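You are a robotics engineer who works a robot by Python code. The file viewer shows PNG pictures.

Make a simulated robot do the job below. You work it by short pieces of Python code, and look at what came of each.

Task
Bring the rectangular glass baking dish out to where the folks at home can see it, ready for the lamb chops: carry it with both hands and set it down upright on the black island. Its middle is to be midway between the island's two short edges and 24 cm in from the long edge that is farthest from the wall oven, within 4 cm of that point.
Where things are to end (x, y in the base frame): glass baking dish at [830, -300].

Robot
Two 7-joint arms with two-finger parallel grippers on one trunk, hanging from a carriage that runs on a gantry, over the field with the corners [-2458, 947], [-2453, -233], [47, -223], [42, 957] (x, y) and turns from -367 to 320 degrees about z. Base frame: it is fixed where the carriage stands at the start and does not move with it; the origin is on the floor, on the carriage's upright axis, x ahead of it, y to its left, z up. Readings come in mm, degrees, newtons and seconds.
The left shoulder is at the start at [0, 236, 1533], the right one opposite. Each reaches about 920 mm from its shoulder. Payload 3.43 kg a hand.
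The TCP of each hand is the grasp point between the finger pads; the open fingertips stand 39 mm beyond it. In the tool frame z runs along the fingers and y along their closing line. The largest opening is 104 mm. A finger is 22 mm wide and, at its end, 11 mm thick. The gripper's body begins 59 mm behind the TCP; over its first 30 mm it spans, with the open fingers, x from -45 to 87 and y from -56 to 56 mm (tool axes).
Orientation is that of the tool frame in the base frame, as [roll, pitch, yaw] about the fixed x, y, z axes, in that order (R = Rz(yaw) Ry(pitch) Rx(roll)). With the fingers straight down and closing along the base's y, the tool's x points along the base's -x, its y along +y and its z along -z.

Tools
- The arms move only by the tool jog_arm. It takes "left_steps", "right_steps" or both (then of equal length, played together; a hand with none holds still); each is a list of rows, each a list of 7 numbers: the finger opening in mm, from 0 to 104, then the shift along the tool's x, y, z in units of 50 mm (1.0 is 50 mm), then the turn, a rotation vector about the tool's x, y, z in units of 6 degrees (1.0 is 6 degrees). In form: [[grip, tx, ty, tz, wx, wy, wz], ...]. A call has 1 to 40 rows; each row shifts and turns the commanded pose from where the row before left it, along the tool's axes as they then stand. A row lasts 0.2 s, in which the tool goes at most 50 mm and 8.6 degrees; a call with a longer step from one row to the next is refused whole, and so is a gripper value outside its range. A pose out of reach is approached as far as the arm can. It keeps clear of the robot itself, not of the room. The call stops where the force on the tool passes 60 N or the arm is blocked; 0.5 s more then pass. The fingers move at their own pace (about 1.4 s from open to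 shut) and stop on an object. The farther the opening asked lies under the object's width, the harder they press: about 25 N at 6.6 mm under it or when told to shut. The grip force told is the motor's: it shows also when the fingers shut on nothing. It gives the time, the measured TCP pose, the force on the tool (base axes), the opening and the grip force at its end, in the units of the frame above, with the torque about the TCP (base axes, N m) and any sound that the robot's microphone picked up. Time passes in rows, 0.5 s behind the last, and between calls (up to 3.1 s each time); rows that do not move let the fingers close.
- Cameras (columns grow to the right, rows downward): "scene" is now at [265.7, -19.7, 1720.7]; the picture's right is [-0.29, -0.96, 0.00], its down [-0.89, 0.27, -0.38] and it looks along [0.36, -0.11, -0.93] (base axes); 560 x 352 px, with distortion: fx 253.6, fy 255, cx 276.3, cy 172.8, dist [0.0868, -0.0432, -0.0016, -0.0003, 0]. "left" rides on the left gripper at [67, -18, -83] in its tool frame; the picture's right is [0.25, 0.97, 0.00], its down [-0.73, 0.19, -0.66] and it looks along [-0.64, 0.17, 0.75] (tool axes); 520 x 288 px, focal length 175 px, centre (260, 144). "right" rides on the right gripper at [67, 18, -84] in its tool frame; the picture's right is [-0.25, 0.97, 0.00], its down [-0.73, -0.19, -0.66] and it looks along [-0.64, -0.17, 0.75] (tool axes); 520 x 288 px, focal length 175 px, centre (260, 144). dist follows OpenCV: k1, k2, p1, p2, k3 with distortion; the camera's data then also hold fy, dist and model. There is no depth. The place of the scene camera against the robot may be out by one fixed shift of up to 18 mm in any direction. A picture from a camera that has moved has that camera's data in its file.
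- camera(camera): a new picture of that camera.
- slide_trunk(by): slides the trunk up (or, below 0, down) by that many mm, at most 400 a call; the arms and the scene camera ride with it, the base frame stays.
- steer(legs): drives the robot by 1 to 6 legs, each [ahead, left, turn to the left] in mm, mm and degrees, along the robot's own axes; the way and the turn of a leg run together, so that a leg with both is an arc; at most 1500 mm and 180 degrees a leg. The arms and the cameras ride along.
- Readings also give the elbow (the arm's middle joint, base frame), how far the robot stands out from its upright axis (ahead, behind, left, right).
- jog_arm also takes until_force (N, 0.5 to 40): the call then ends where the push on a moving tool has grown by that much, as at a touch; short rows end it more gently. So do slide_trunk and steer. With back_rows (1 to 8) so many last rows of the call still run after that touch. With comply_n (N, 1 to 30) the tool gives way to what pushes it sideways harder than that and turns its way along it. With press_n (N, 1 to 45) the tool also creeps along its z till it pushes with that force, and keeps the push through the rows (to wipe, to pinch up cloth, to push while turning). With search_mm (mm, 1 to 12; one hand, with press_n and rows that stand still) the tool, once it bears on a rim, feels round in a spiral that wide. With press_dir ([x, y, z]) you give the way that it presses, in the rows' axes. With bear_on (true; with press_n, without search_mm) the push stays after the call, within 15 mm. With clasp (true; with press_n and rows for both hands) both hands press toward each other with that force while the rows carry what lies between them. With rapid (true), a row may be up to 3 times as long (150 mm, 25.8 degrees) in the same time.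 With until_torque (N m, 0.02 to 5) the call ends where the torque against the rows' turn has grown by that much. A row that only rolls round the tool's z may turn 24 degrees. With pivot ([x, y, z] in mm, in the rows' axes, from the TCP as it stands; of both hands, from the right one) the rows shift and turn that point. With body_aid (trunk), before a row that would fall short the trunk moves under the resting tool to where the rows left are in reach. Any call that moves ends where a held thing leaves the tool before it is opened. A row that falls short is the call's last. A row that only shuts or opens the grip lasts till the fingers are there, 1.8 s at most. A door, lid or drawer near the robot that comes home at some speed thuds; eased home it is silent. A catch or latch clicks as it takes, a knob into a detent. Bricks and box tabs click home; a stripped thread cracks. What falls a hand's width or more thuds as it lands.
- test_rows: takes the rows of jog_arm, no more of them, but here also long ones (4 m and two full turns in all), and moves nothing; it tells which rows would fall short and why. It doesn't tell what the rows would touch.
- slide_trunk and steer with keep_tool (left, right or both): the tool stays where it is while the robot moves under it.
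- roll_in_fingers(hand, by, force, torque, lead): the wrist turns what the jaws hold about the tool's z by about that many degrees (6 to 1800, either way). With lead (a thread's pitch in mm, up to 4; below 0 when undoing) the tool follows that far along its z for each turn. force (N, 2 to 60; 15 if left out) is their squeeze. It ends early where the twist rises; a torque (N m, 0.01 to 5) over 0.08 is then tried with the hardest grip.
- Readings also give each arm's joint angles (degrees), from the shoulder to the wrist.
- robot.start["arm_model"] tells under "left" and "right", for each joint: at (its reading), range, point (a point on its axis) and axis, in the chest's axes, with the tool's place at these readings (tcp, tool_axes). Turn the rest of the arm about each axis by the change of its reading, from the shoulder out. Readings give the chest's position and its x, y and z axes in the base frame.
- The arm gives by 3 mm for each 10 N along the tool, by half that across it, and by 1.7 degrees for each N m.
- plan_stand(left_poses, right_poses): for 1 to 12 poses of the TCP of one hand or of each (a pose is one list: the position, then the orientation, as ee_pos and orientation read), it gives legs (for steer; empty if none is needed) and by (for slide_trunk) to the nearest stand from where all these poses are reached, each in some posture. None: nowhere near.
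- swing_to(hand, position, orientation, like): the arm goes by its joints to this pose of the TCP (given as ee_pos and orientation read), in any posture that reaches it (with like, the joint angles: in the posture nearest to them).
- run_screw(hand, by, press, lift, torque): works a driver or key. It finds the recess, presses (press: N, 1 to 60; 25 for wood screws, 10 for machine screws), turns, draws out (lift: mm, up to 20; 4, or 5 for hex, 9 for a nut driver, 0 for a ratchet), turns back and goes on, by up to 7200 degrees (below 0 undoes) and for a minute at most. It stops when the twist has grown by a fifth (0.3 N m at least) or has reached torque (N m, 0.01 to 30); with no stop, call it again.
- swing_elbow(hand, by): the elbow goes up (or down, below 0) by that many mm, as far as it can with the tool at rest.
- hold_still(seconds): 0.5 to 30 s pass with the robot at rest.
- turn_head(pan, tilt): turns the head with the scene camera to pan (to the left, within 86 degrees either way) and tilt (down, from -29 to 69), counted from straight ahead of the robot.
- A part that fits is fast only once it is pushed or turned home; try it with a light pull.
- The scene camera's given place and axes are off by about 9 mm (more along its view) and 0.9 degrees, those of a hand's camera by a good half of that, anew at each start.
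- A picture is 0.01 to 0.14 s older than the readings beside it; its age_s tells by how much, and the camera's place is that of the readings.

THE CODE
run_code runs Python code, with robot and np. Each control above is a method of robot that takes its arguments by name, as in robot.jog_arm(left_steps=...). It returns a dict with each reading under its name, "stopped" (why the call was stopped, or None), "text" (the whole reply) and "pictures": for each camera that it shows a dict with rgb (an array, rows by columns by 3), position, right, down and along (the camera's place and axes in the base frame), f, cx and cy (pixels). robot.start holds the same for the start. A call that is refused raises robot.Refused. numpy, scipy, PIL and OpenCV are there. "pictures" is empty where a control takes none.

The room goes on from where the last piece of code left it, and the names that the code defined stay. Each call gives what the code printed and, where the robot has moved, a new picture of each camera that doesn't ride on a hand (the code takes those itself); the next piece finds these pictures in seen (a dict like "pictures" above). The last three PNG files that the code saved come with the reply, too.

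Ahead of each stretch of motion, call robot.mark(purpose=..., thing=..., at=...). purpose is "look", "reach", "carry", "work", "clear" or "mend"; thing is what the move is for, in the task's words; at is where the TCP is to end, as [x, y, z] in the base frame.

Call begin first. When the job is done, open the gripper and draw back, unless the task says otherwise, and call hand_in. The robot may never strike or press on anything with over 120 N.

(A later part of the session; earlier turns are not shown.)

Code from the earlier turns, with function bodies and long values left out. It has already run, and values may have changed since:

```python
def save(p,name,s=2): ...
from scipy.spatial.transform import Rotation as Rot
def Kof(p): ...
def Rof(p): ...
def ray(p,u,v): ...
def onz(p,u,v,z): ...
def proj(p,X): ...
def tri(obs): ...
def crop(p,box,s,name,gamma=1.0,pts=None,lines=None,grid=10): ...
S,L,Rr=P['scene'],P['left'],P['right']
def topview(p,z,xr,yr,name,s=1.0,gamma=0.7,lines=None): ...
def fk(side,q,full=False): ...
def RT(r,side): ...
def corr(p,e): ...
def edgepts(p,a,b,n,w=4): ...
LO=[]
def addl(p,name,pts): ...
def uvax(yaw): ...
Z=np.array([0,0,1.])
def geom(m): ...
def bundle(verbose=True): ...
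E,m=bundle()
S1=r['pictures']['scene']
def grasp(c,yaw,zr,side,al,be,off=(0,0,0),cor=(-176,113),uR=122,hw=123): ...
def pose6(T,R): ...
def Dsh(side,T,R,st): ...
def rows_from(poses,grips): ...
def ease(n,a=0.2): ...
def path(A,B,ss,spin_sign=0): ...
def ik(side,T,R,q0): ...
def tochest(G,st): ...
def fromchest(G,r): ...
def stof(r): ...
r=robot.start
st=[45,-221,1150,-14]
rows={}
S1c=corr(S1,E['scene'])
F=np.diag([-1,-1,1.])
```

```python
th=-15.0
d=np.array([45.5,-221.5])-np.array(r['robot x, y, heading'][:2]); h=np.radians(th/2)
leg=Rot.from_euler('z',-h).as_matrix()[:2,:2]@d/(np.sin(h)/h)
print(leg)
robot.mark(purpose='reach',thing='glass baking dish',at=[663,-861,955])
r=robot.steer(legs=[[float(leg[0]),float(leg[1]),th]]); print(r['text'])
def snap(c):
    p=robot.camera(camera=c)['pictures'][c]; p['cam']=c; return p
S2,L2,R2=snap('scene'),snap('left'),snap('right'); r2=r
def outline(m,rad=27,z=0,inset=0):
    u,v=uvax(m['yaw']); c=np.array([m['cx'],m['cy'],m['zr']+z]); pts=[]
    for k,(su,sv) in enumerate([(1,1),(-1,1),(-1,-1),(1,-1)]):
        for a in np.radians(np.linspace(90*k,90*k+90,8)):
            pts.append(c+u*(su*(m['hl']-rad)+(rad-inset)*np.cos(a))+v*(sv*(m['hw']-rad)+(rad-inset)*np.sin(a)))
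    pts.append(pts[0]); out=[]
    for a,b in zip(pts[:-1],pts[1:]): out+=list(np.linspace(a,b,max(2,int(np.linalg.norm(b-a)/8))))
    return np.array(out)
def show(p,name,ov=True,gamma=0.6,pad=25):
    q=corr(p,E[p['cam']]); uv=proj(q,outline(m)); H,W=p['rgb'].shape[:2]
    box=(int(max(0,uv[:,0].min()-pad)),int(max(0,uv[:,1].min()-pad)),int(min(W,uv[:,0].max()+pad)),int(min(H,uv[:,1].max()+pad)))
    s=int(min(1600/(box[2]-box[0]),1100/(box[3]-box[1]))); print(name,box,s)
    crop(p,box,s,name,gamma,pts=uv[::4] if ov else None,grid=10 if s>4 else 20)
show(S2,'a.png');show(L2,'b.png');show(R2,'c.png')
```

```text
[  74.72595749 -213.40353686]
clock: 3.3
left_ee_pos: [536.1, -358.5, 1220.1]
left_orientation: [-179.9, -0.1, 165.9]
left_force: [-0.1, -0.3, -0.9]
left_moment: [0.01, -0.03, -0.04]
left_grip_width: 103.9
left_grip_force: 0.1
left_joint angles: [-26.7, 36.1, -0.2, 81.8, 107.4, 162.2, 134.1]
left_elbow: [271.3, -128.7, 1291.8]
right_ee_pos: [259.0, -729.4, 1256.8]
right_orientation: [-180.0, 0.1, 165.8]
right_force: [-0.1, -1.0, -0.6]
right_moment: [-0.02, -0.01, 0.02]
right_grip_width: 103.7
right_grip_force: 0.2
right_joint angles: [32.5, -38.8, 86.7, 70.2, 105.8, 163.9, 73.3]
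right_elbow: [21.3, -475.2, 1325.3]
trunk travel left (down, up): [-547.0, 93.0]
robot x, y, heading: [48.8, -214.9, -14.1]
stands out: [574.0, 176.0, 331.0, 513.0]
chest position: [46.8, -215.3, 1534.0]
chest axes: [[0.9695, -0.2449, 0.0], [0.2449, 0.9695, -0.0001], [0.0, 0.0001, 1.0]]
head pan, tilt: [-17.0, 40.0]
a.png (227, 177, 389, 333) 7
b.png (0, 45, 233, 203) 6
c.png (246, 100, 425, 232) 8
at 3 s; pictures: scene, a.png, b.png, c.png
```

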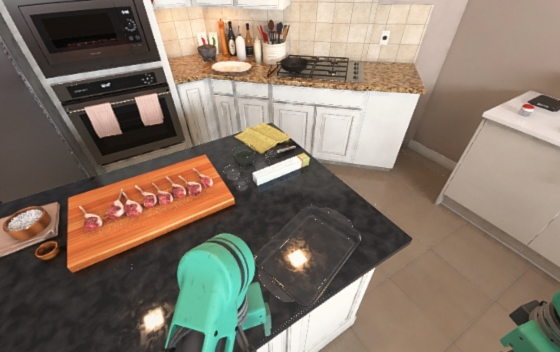

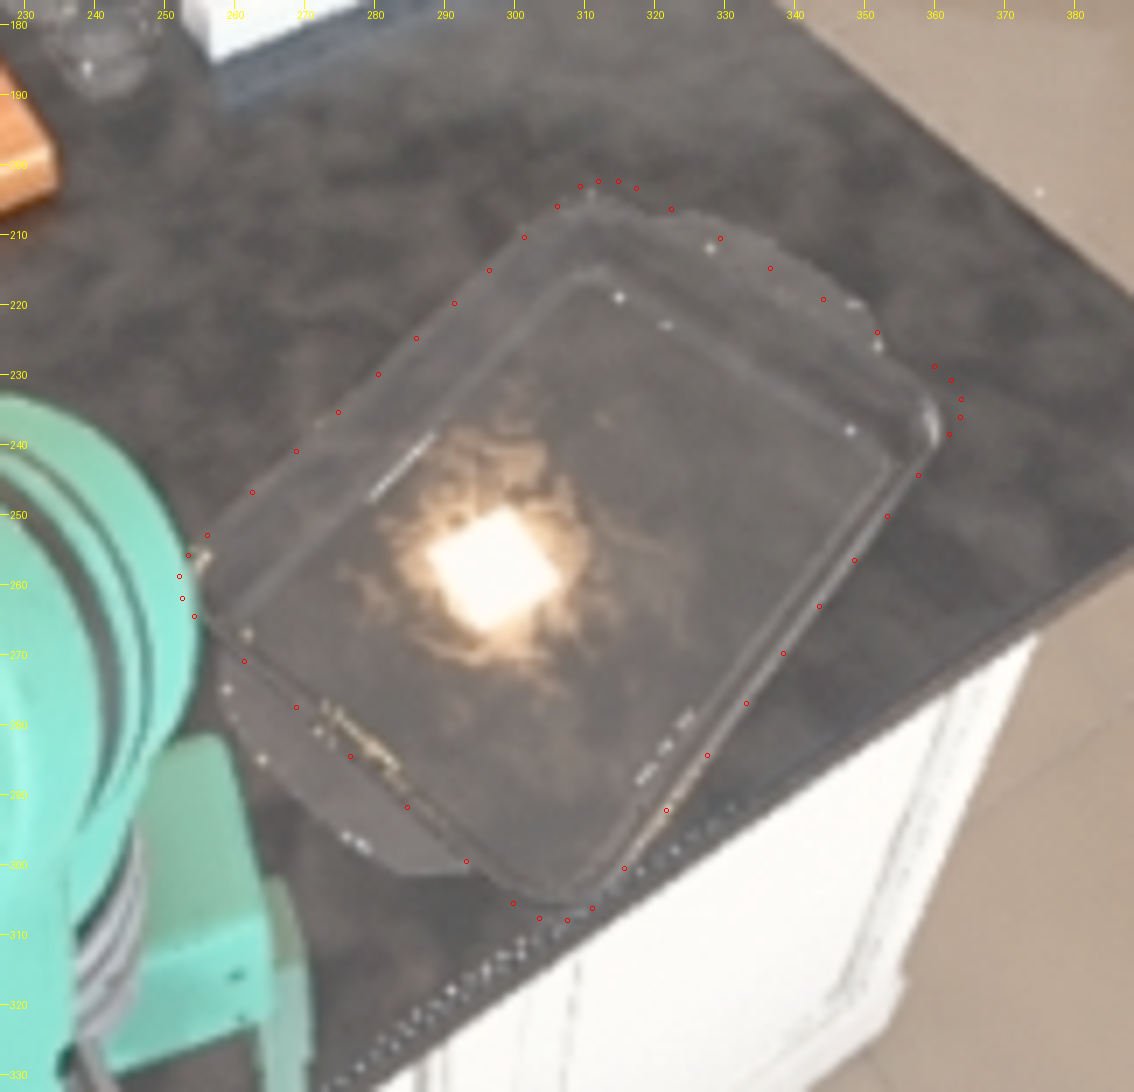

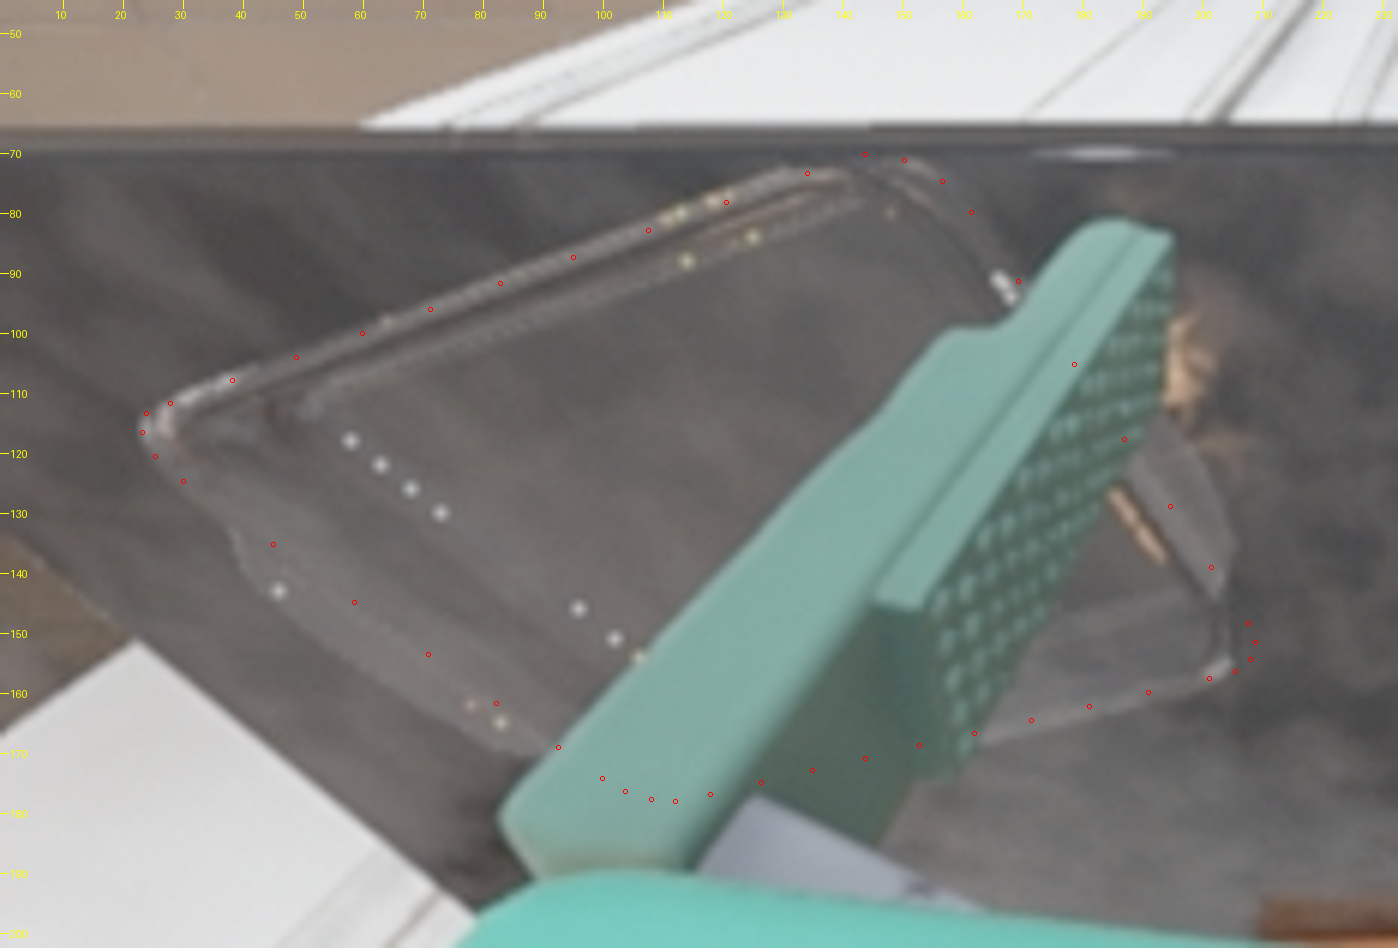

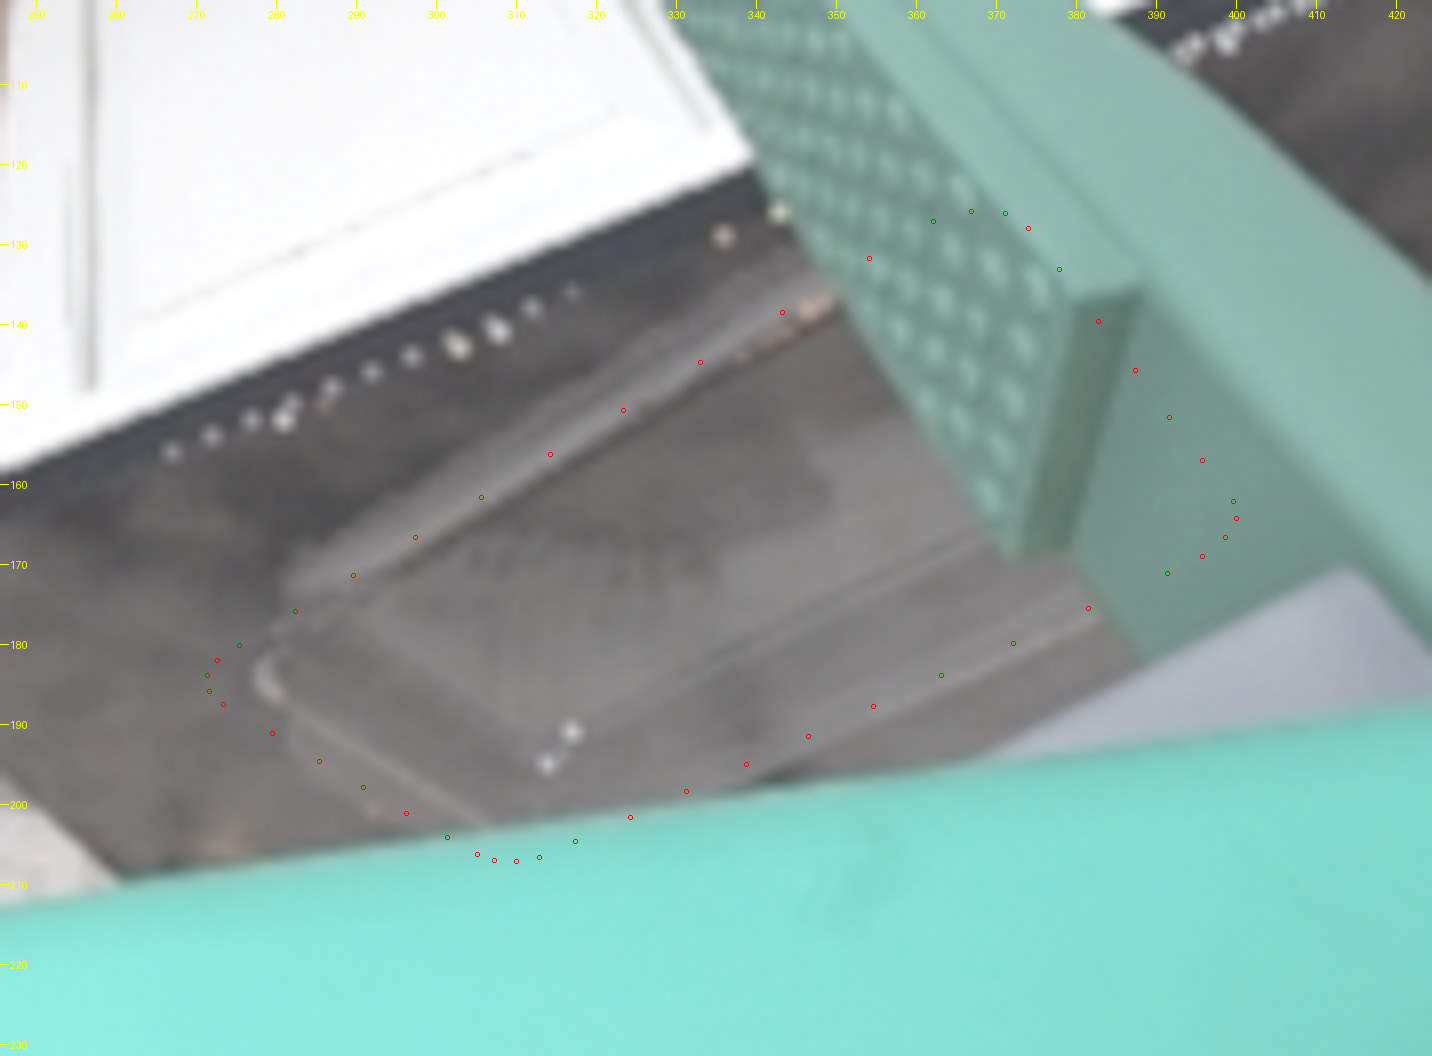

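```python
LO=[o for o in LO if o[1] not in('hl','hr')]
_geom=geom
def geom(m):
    Ls,Ps=_geom(m); u,v=uvax(m['yaw'])
    Ls['lc']=Ls['lo'];Ls['rc']=Ls['ro'];Ls['lo']=(Ls['lc'][0]-3*u,v);Ls['ro']=(Ls['rc'][0]+3*u,v);Ls['faro']=(Ls['far'][0]+3*v,u);Ls['nearo']=(Ls['near'][0]-3*v,u)
    Ls['hl']=(Ls['hl'][0]+3*Z,v)
    return Ls,Ps
addl(S,'hl',[(377,111)]);addl(S,'hr',[(463,52.5)]);addl(Rr,'hl',[(270,164.5)])
addl(S2,'near',[(320.1,293.9),(333.6,275.1),(347.9,256.2)]);addl(S2,'faro',[(272.2,236.5),(303.6,210.1)]);addl(S2,'ro',[(355.8,230.5),(317.9,206.5)]);addl(S2,'lo',[(297.9,302.2)]);addl(S2,'hl',[(270.1,291.5)]);addl(S2,'hr',[(337.9,211.9)])
addl(S2,'ir',edgepts(S2,(320,162),(405,234),6));addl(S2,'inb',edgepts(S2,(283.6,330.5),(400,249),8))
addl(L2,'near',[(37,108.2),(82.8,91),(118.7,78)]);addl(L2,'far',[(167.8,166.5),(196.2,158.8)]);addl(L2,'lc',[(167,92.5)]);addl(L2,'ro',[(32.8,127.3)]);addl(L2,'hr',[(57.8,154.8)])
addl(L2,'ir',edgepts(L2,(26,155),(74,193.7),4));addl(L2,'inb',edgepts(L2,(65,65.5),(300,65),8))
addl(R2,'near',[(347.4,138.3),(320.5,154.5),(289.3,173.9)]);addl(R2,'far',[(381.8,177),(358,188.5)]);addl(R2,'rc',[(283,188.3),(304.3,201)])
addl(R2,'inb',edgepts(R2,(248,157.5),(335,121),6));addl(R2,'ir',edgepts(R2,(247,197.5),(257,206),2))
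E,m=bundle()
show(S2,'a.png');show(L2,'b.png')
topview(corr(L2,E['left']),m['zr'],(560,960),(-960,-460),'c.png',3.0,0.55)
```

```text
{'scene': [0.35, 0.64, -0.4, 9.61, -5.53, 16.23], 'left': [-0.08, -0.16, -0.65, -0.93, -2.04, -5.98], 'right': [0.28, -0.2, -0.6, 0.19, 1.55, 1.6]}
{'z0': (913.2, 2.7), 't': (34.3, 2.7), 'x0': (589.0, 1.4), 'psi': (0.3, 0.1), 'yc': (-302.7, 2.2), 'Li': (1565.2, 5.2), 'cx': (736.4, 2.1), 'cy': (-698.5, 2.1), 'yaw': (16.9, 0.4), 'hl': (175.8, 1.3), 'hw': (122.1, 0.8), 'zr': (966.3, 2.5), 'hh': (205.7, 1.8), 'zp': (-29.7, 1.1), 'zt': (38.4, 1.0), 'pw': (0.9, 0.0), 'b1x': (643.6, 6.1), 'b1y': (-1047.3, 7.0), 'b2x': (643.9, 5.6), 'b2y': (440.7, 6.1)}
sceneil [0.3, -0.0, -0.3, -0.3, -0.5, -1.0]
sceneir [0.2, 0.1, 0.3, 0.4, 0.4, 0.1, 0.1, 0.3, 0.4, 0.4, 0.2]
sceneinb [0.2, 0.4, 0.1, 0.0, -0.0, 0.2, 0.3, 0.6, -0.1, 0.2, 0.1, 0.2, 0.3, 0.1, 0.0, -0.1, -0.0, -0.0, 0.1, 0.3, 0.4, 0.6]
leftinb [0.1, 0.1, 0.1, -0.1, 0.0, -0.0, 0.1, -0.2, -0.0, -0.1, 0.4, 0.5, -0.6, -0.5, -0.2, 0.2, -0.0, -0.4, 0.2, -0.0]
leftil [0.1, 0.4, 0.2, 0.1]
rightinb [0.1, 0.2, 0.1, -0.4, -0.5, -0.5, -0.4, -0.3, -0.1, -0.0, -0.1, -0.0, 0.1, 0.0, 0.1, -0.1, 0.2, 0.0, 0.1]
rightir [0.6, 0.4, -1.9, -1.8]
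scenefar [0.6, -0.3, -0.3]
scenenear [-0.3, 0.2, -0.4, -0.4, -0.9, -0.9]
scenero [0.3, -0.1, -1.1, 0.1]
scenelo [-1.8, 2.2]
rightfar [-0.5, 0.3, -0.2, -0.5, -1.4]
rightnear [1.7, 1.7, 1.0, -0.1, -0.1, -0.8]
rightlo [-0.6]
rightro [1.7]
leftfar [0.5, 0.4, -0.7, 0.7]
scenehl [-0.1, 0.1]
scenehr [0.4, 0.8]
righthl [1.4]
scenefaro [-1.1, 1.8]
leftnear [-0.4, 0.1, 0.2]
leftlc [-0.9]
leftro [-0.2]
lefthr [1.3]
leftir [-0.2, -0.1, -0.1, 0.0]
rightrc [-0.8, -1.0]
scenecl [-0.7, 0.8]
leftcl [1.6, 0.1]
scenecr [0.6, 0.4]
rightcr [0.2, 0.2]
sceneb1 [0.8, -0.2]
rightb1 [0.9, -0.2]
leftb2 [-0.9, -0.1]
rightb2 [0.7, -0.1]
leftpad [-0.2, 0.7, 0.1, -1.6, -0.3, 0.2, 0.5, 0.7, -0.7, 0.1, 0.8, 0.2, 0.0, -0.4, -0.3, -0.7]
rightpad [0.1, -0.6, 0.6, -0.3, -0.3, -0.4, 0.0, 0.0, 0.0, 0.1, 0.0, 0.6, -0.0, 0.0, 0.1, 0.4]
sfing [0.5, -0.3, 0.8, 0.4]
a.png (227, 179, 386, 332) 7
b.png (0, 46, 231, 203) 6
at 3 s; pictures: a.png, b.png, c.png
```

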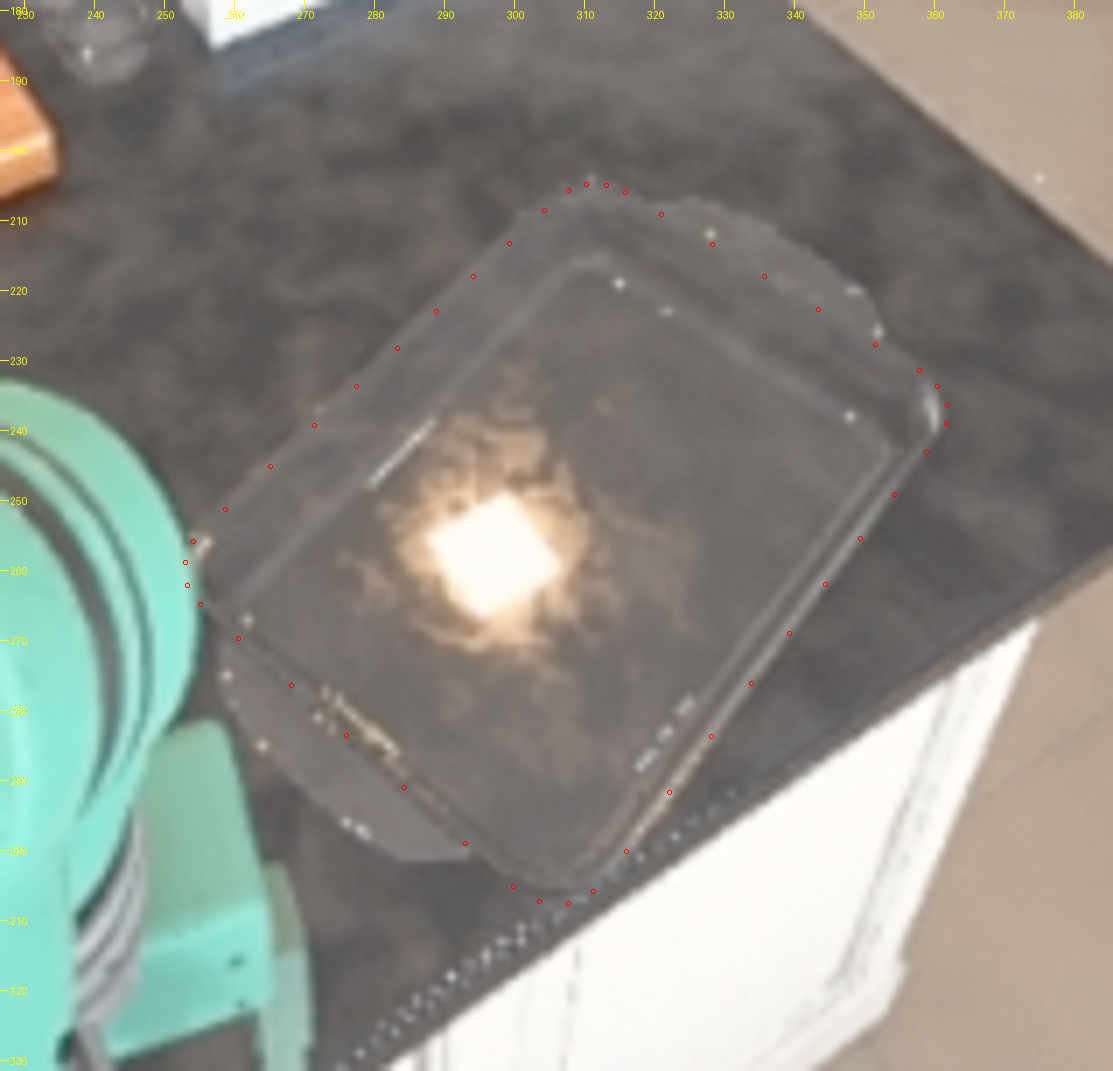

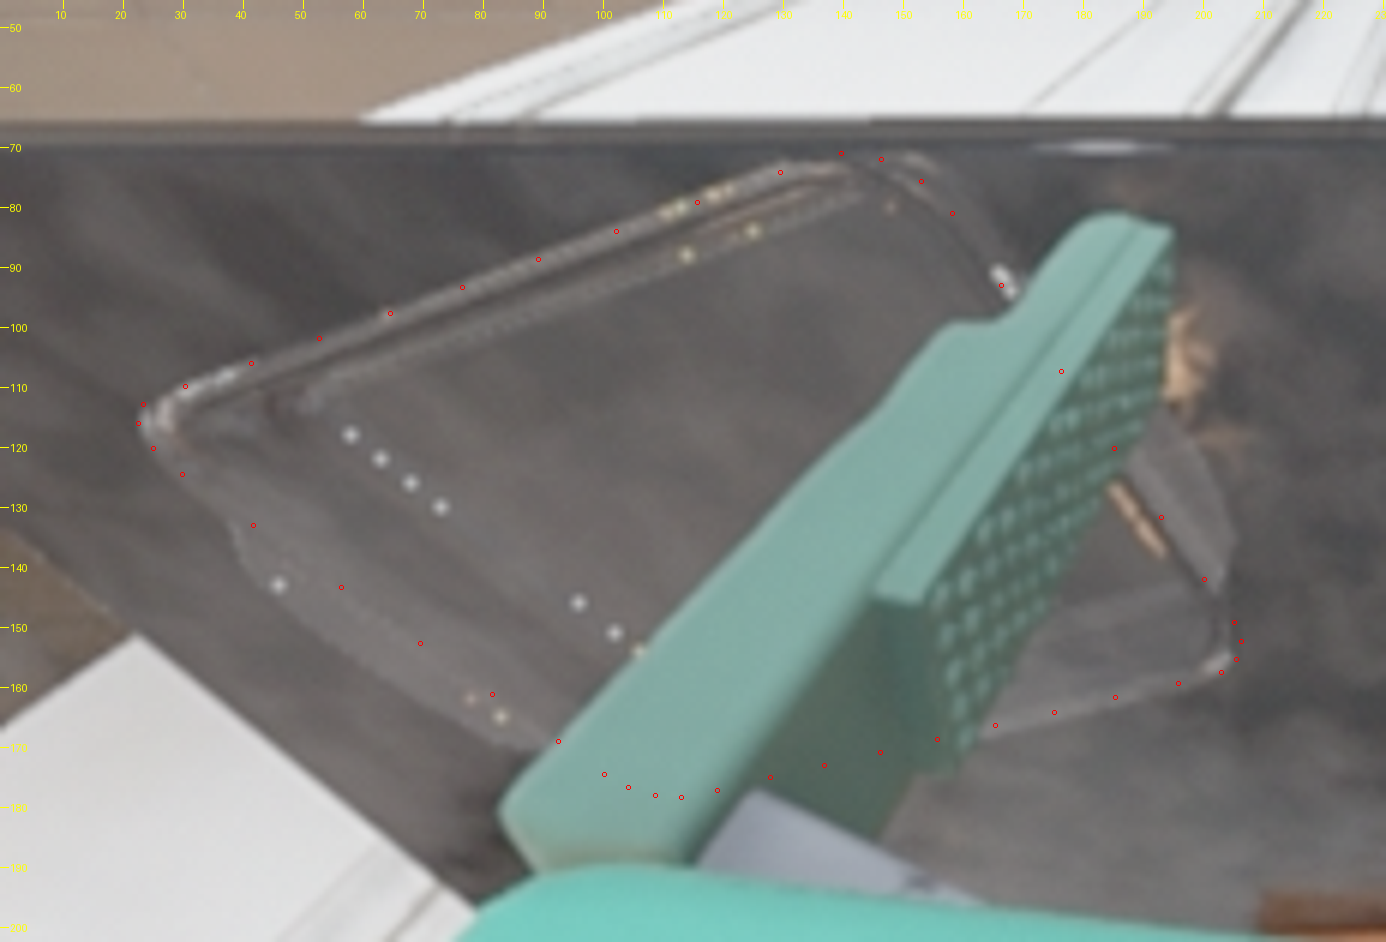

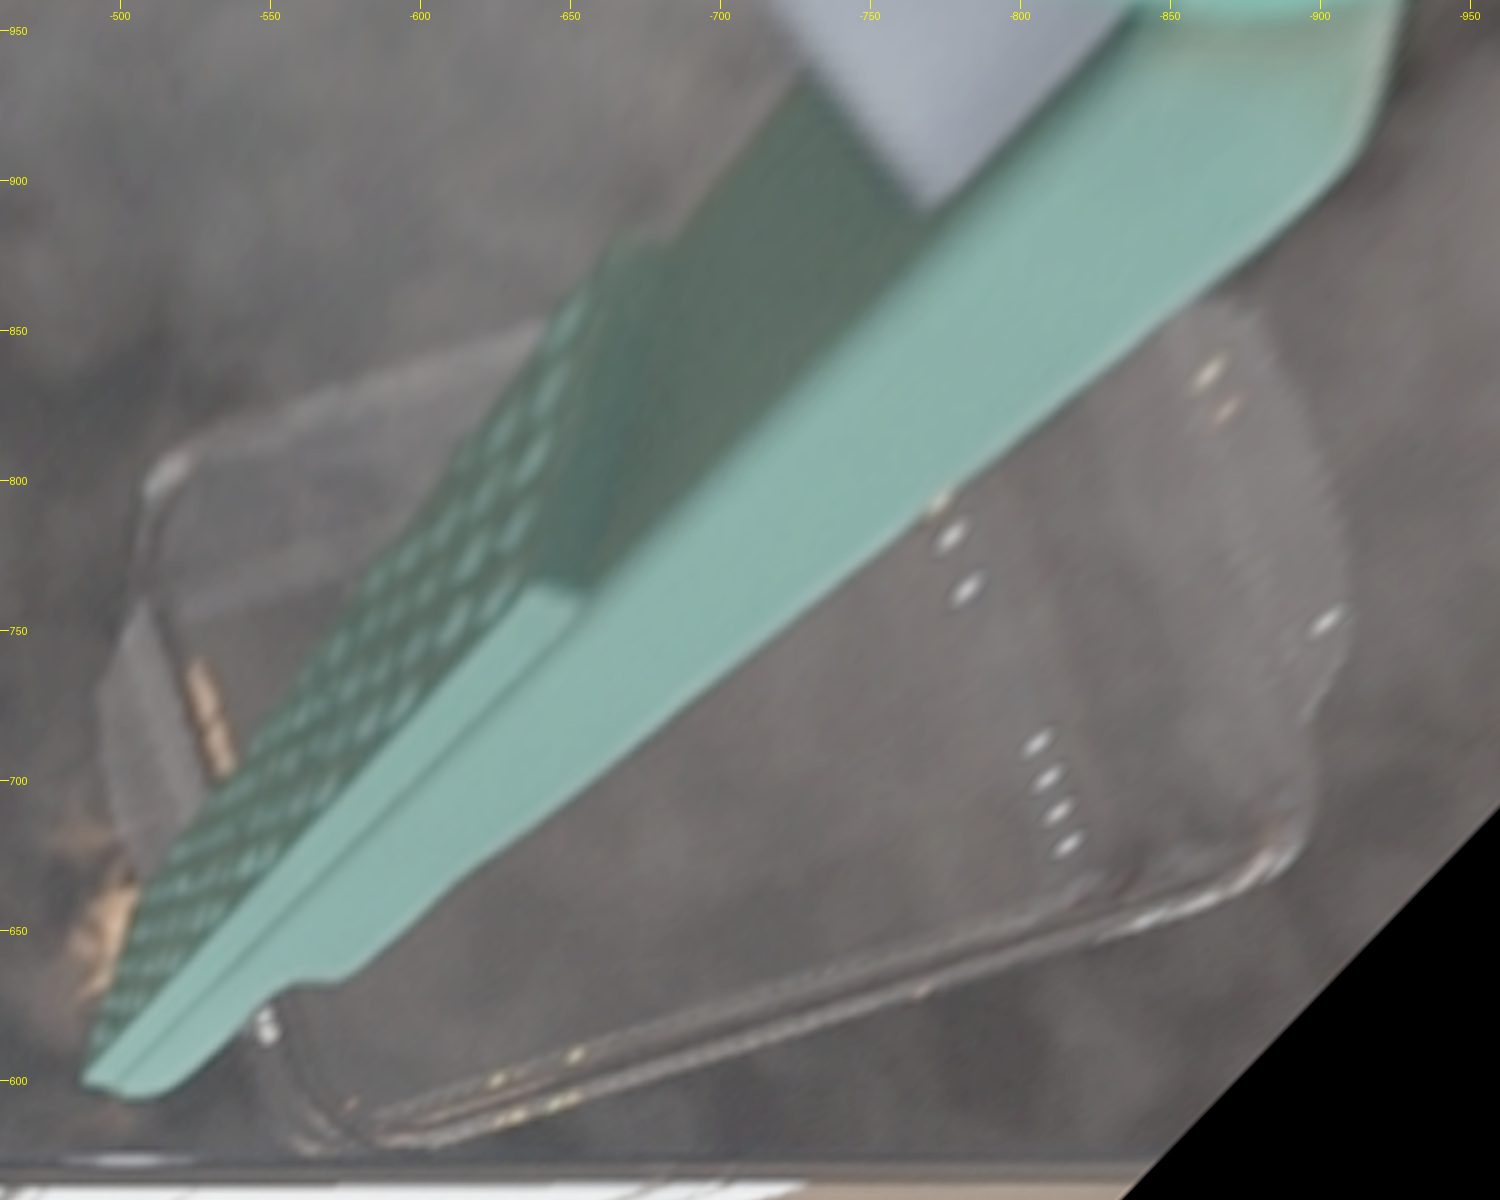

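```python
def grips(m,c=None,dz=0,aL=52,aR=31,be=14,yaw=None):
    c=(m['cx'],m['cy']) if c is None else c; yaw=m['yaw'] if yaw is None else yaw
    k=32*(1-2**-.5)
    GL=grasp(c,yaw,m['zr']+dz,'left',aL,be,cor=(-m['hl']+k,m['hw']-k)); GR=grasp(c,yaw,m['zr']+dz+1,'right',aR,be,uR=m['hl']-62,hw=m['hw'])
    return {'left':(GL[0],GL[1]@F),'right':GR}
st=stof(r); st[2]=1145
qs={'left':[-22,58,6,42,19,-54,29],'right':[14,55,28,22,144,84,26]}
for c,dz in(((m['cx'],m['cy']),25),((m['cx'],m['cy']),0),((m['cx'],m['cy']),50),((783,-500),50),((830,-300),50),((830,-300),0)):
    G=grips(m,c,dz)
    for s in G:
        qs[s],e=ik(s,*tochest(G[s],st),qs[s]); print(np.round(c),dz,s,np.round(G[s][0]),np.round(qs[s]),round(e,1),round(Dsh(s,*G[s],st)))
# how far does the controller let the right arm stretch?
G0=fromchest(tochest(grips(m)['right'],st),r); G1=fromchest(tochest(grips(m,(830,-300))['right'],st),r); G2=fromchest(tochest(grips(m,(860,-300))['right'],st),r)
ps=path(RT(r,'right'),G0,ease(20),-1)+path(G0,G1,np.linspace(0,1,10))[1:]+path(G1,G2,np.linspace(0,1,11))[1:]
print([round(Dsh('right',*g,stof(r))) for g in ps[29:]])
print(robot.test_rows(right_steps=rows_from(ps,40))['text'])
```

```text
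[ 736. -699.] 25 left [ 783. -506.  991.] [-23.  64.   5.  36.  18. -61.  32.] 0.0 683
[ 736. -699.] 25 right [ 653. -843.  992.] [ 13.  55.  33.  21. 139.  93.  21.] 0.0 664
[ 736. -699.] 0 left [ 783. -506.  966.] [-23.  63.   4.  36.  17. -59.  31.] 0.0 685
[ 736. -699.] 0 right [ 653. -843.  967.] [ 13.  52.  33.  22. 140.  91.  22.] 0.0 663
[ 736. -699.] 50 left [ 783. -506. 1016.] [-23.  66.   6.  36.  19. -64.  33.] 0.0 683
[ 736. -699.] 50 right [ 653. -843. 1017.] [ 13.  58.  33.  20. 138.  95.  20.] 0.0 665
[ 783 -500] 50 left [ 829. -308. 1016.] [ -6.  47.  16.  56.  39. -80.  22.] 0.0 628
[ 783 -500] 50 right [ 699. -644. 1017.] [ -5.  49.  41.  23. 125. 106.  30.] 0.0 646
[ 830 -300] 50 left [ 876. -108. 1016.] [ 13.  50.  14.  53.  56. -87.   8.] 0.0 638
[ 830 -300] 50 right [ 746. -444. 1017.] [-22.  72.  18.  16. 118. 105.  48.] 0.0 690
[ 830 -300] 0 left [ 876. -108.  966.] [ 13.  47.  12.  53.  55. -82.   4.] 0.0 640
[ 830 -300] 0 right [ 746. -444.  967.] [-22.  66.  18.  18. 120. 102.  52.] 0.0 688
[688, 691, 694, 697, 700, 703, 706, 709, 712, 715, 718]
right hand would fall short: row 28, 29 (row 28: the arm would meet the other arm; short by 10.0 mm and 0.0 degrees; no clear posture reaches the last pose from here; with body_aid the robot looks for a place from which the rows are in reach)
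at 3 s; pictures: scene
```

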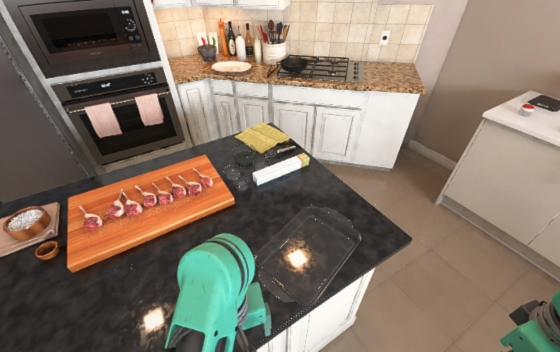

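```python
PRE=grips(m,dz=414); G=grips(m)
u,v=uvax(m['yaw']); t=(u+v)/2**.5
W=(PRE['left'][0]-70*t-30*Z,PRE['left'][1])
ql,e=ik('left',*tochest(W,stof(r)),[-23,48,13,55,19,-70,30]); print(np.round(ql),e)
robot.mark(purpose='reach',thing='glass baking dish',at=[float(a) for a in G['left'][0]])
p6=pose6(*W)
r=robot.swing_to(hand='left',position=p6[:3],orientation=p6[3:],like=[float(a) for a in ql]); print(r['text'])
n=20
rows={s:rows_from(path(RT(r,s),PRE[s],ease(n)),g) for s,g in(('left',50),('right',36))}
tr=robot.test_rows(left_steps=rows['left'],right_steps=rows['right']); print(tr['text'])
print(max(np.linalg.norm(x[4:])*6 for x in rows['right']),max(np.linalg.norm(x[1:4])*50 for x in rows['right']))
```

```text
[-24.  40.  15.  61.  21. -74.  37.] 0.002203709783686708
clock: 9.1
left_ee_pos: [719.5, -473.4, 1351.0]
left_orientation: [-158.0, 50.0, 169.1]
left_force: [-0.5, -0.5, 0.2]
left_moment: [0.0, -0.01, -0.01]
left_grip_width: 103.9
left_grip_force: 0.0
left_joint angles: [-24.1, 39.3, 17.0, 59.3, 20.7, -73.2, 37.4]
left_elbow: [306.0, -145.3, 1351.3]
right_ee_pos: [258.9, -729.8, 1256.7]
right_orientation: [-180.0, 0.1, 165.8]
right_force: [0.6, -0.5, 0.0]
right_moment: [-0.02, 0.03, -0.01]
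right_grip_width: 103.7
right_grip_force: 0.1
right_joint angles: [32.5, -38.9, 86.8, 70.1, 105.8, 163.9, 73.3]
right_elbow: [20.5, -475.6, 1326.4]
trunk travel left (down, up): [-547.0, 93.0]
robot x, y, heading: [48.9, -215.4, -14.1]
stands out: [767.0, 176.0, 330.0, 513.0]
chest position: [46.9, -215.7, 1533.6]
chest axes: [[0.9695, -0.2452, -0.0001], [0.2452, 0.9695, 0.0], [0.0001, 0.0, 1.0]]
head pan, tilt: [-17.0, 40.0]
every row is in reach
7.618863666045185 26.75371998607659
at 9 s; pictures: scene
```

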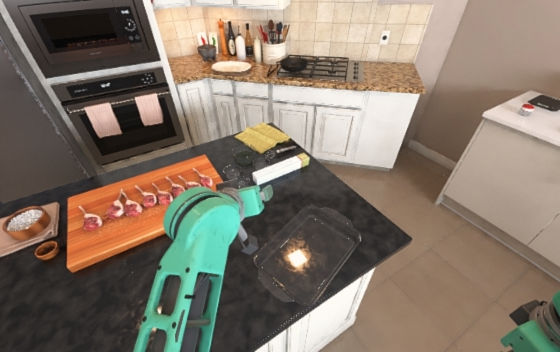

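```python
def brief(r):
    print('stopped',r['stopped'],'t',r['clock'],'chest',r['chest position'])
    for s in('left','right'): print(s,r[s+'_ee_pos'],r[s+'_orientation'],'F',r[s+'_force'],'M',r[s+'_moment'],'grip',r[s+'_grip_width'],r[s+'_grip_force'],'q',r[s+'_joint angles'],'elb',r[s+'_elbow'])
    for l in r['text'].split('\n'):
        if l.split(':')[0] not in robot.start: print('>>',l)
robot.mark(purpose='reach',thing='glass baking dish',at=[float(a) for a in G['right'][0]])
r=robot.jog_arm(left_steps=rows['left'],right_steps=rows['right']); brief(r); r3=r
S3,R3=snap('scene'),snap('right')
ok=r['stopped'] is None and all(np.linalg.norm(RT(r,s)[0]-PRE[s][0])<6 for s in PRE)
if ok:
    r=robot.slide_trunk(by=-335); brief(r); r4=r
    S4,L4,R4=snap('scene'),snap('left'),snap('right')
    show(S4,'a.png');show(R4,'b.png',pad=60);crop(L4,(0,0,520,288),3,'c.png',0.6,pts=proj(corr(L4,E['left']),outline(m))[::3],grid=20)
```

```text
stopped None t 13.8 chest [46.8, -215.7, 1534.4]
left [783.9, -505.5, 1379.1] [-158.4, 49.7, 168.9] F [-0.5, -0.3, -1.0] M [0.01, 0.04, -0.05] grip 50.3 0.1 q [-22.9, 64.4, 5.5, 35.7, 18.1, -61.4, 32.1] elb [352.2, -173.4, 1445.2]
right [652.2, -842.8, 1379.3] [-164.1, -30.0, -81.3] F [0.2, 0.0, -0.3] M [-0.02, 0.03, 0.02] grip 35.6 0.0 q [13.3, 55.5, 32.6, 20.4, 139.0, 92.8, 21.1] elb [252.1, -580.5, 1473.8]
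>> left joints allow a turn about the tool's z of: [200.0, -140.0]
>> right joints allow a turn about the tool's z of: [150.0, -190.0]
stopped None t 18.5 chest [46.6, -215.2, 1198.2]
left [784.0, -506.0, 1043.8] [-158.2, 49.6, 169.0] F [-0.5, -0.4, -0.1] M [-0.03, -0.02, 0.0] grip 50.3 0.1 q [-22.9, 65.2, 3.7, 36.9, 18.2, -61.8, 32.2] elb [353.1, -172.4, 1106.6]
right [652.4, -843.5, 1044.0] [-164.0, -30.0, -81.3] F [0.6, 0.5, 0.0] M [0.0, -0.03, -0.01] grip 35.6 0.0 q [13.3, 55.4, 33.6, 19.3, 139.1, 92.5, 21.3] elb [251.5, -580.3, 1140.0]
a.png (218, 110, 411, 263) 7
b.png (67, 6, 388, 288) 3
at 18 s; pictures: scene, a.png, b.png, c.png
```

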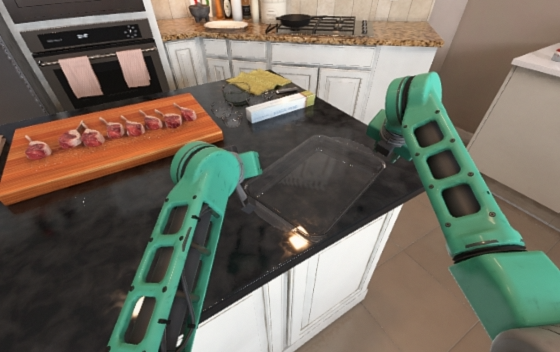

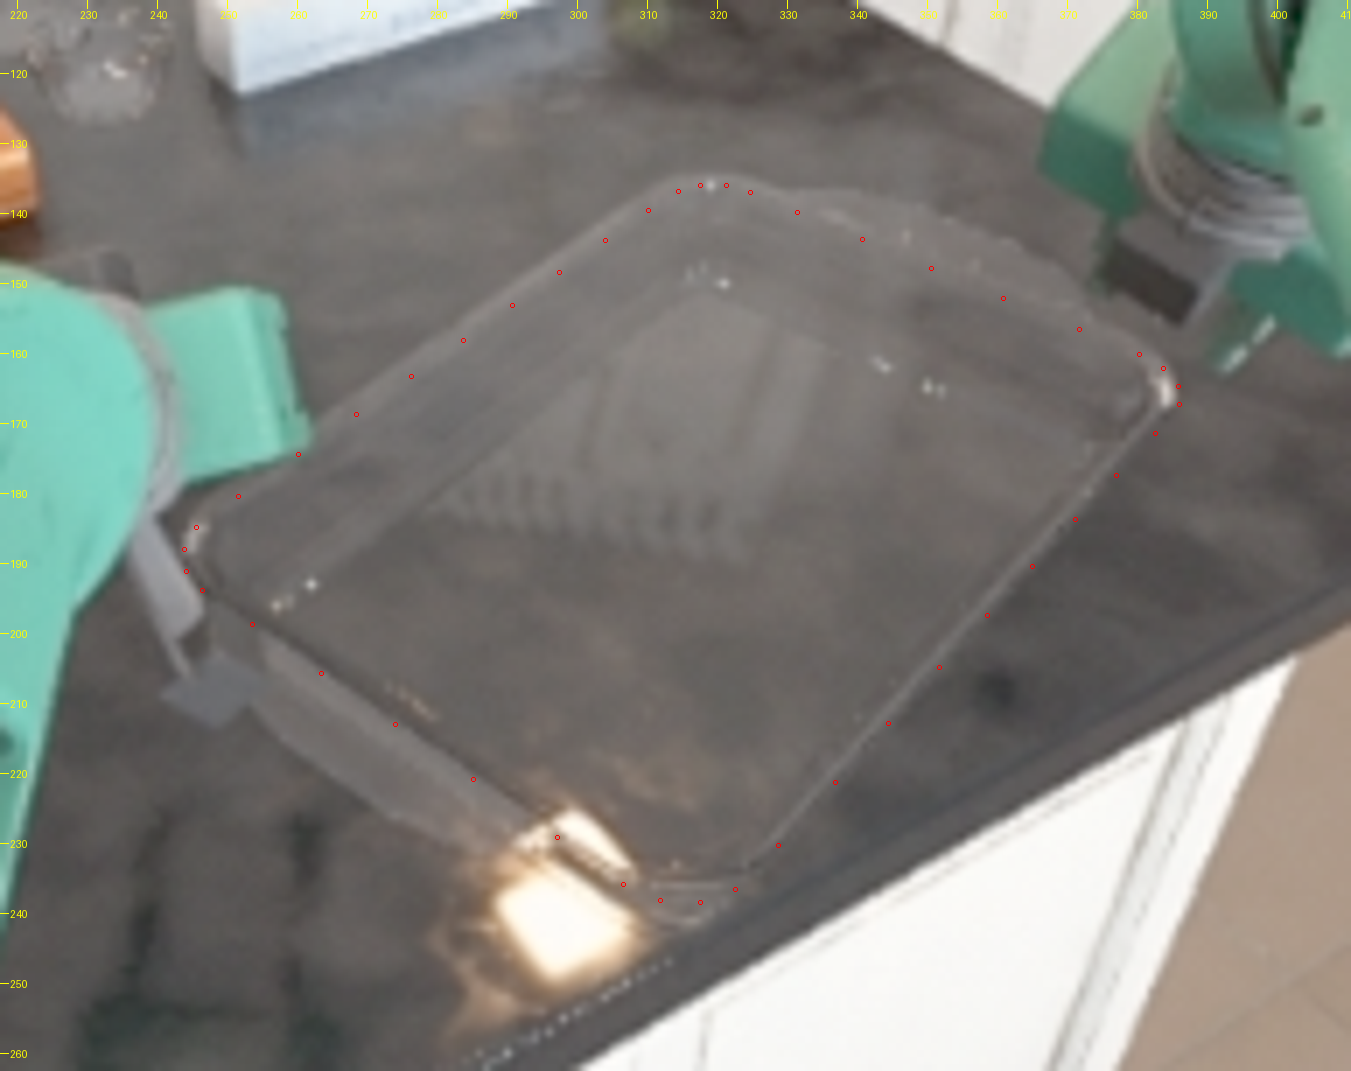

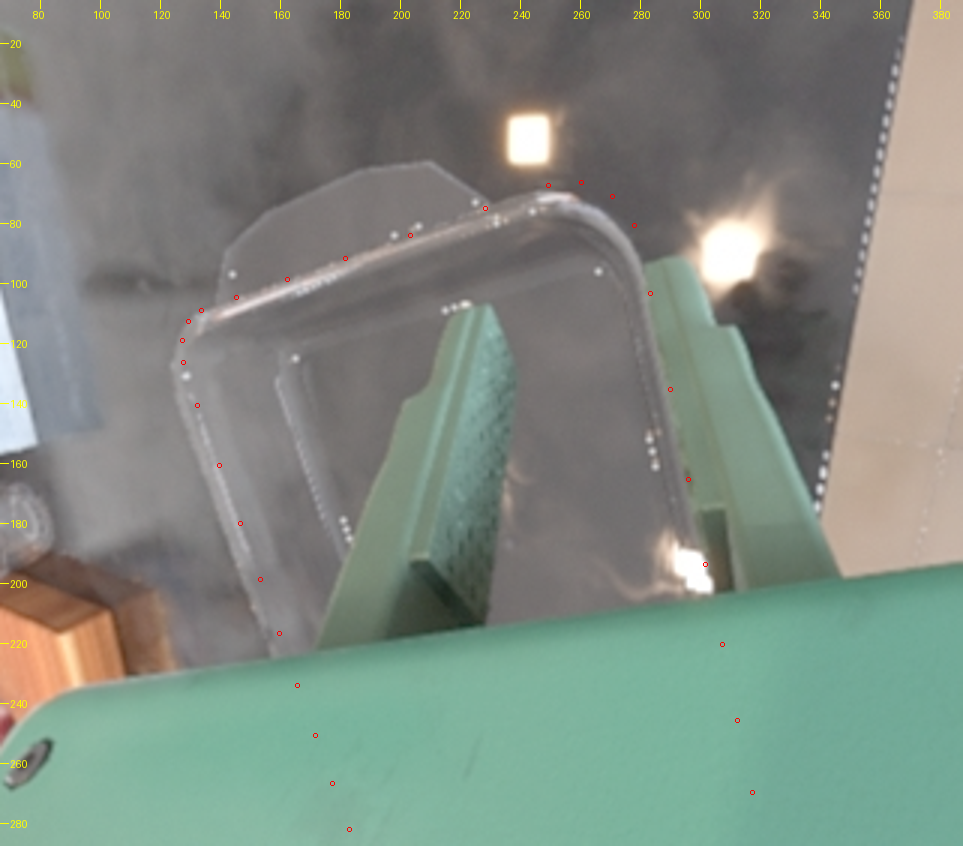

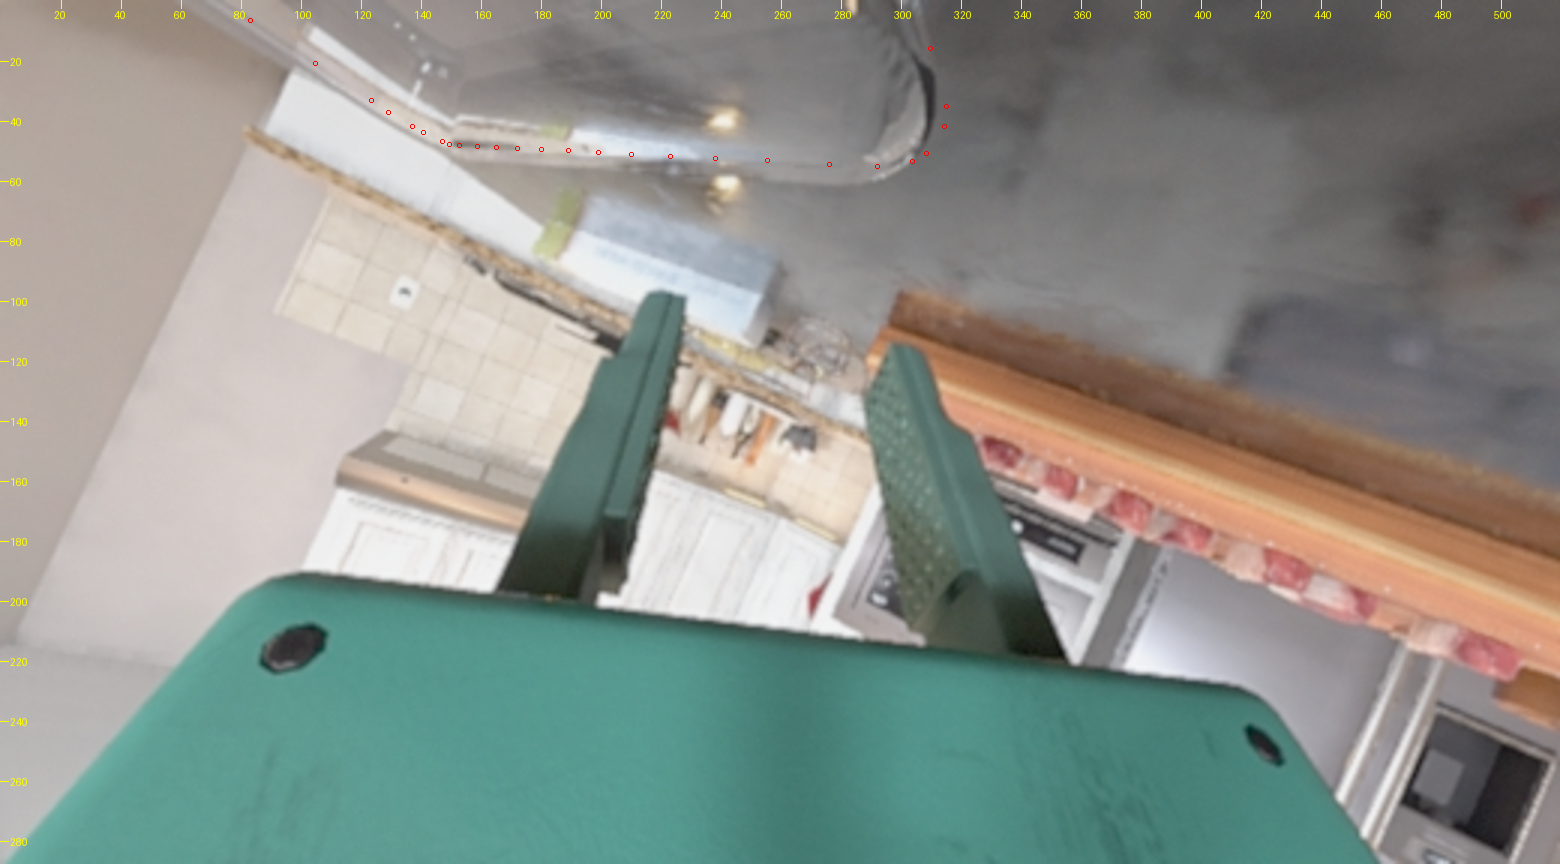

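```python
crop(R4,(110,45,320,230),6,'a.png',0.7)
crop(L4,(60,0,330,80),6,'b.png',0.8)
show(R3,'c.png',ov=False)
```

```text
c.png (208, 61, 353, 228) 6
at 18 s; pictures: a.png, b.png, c.png
```

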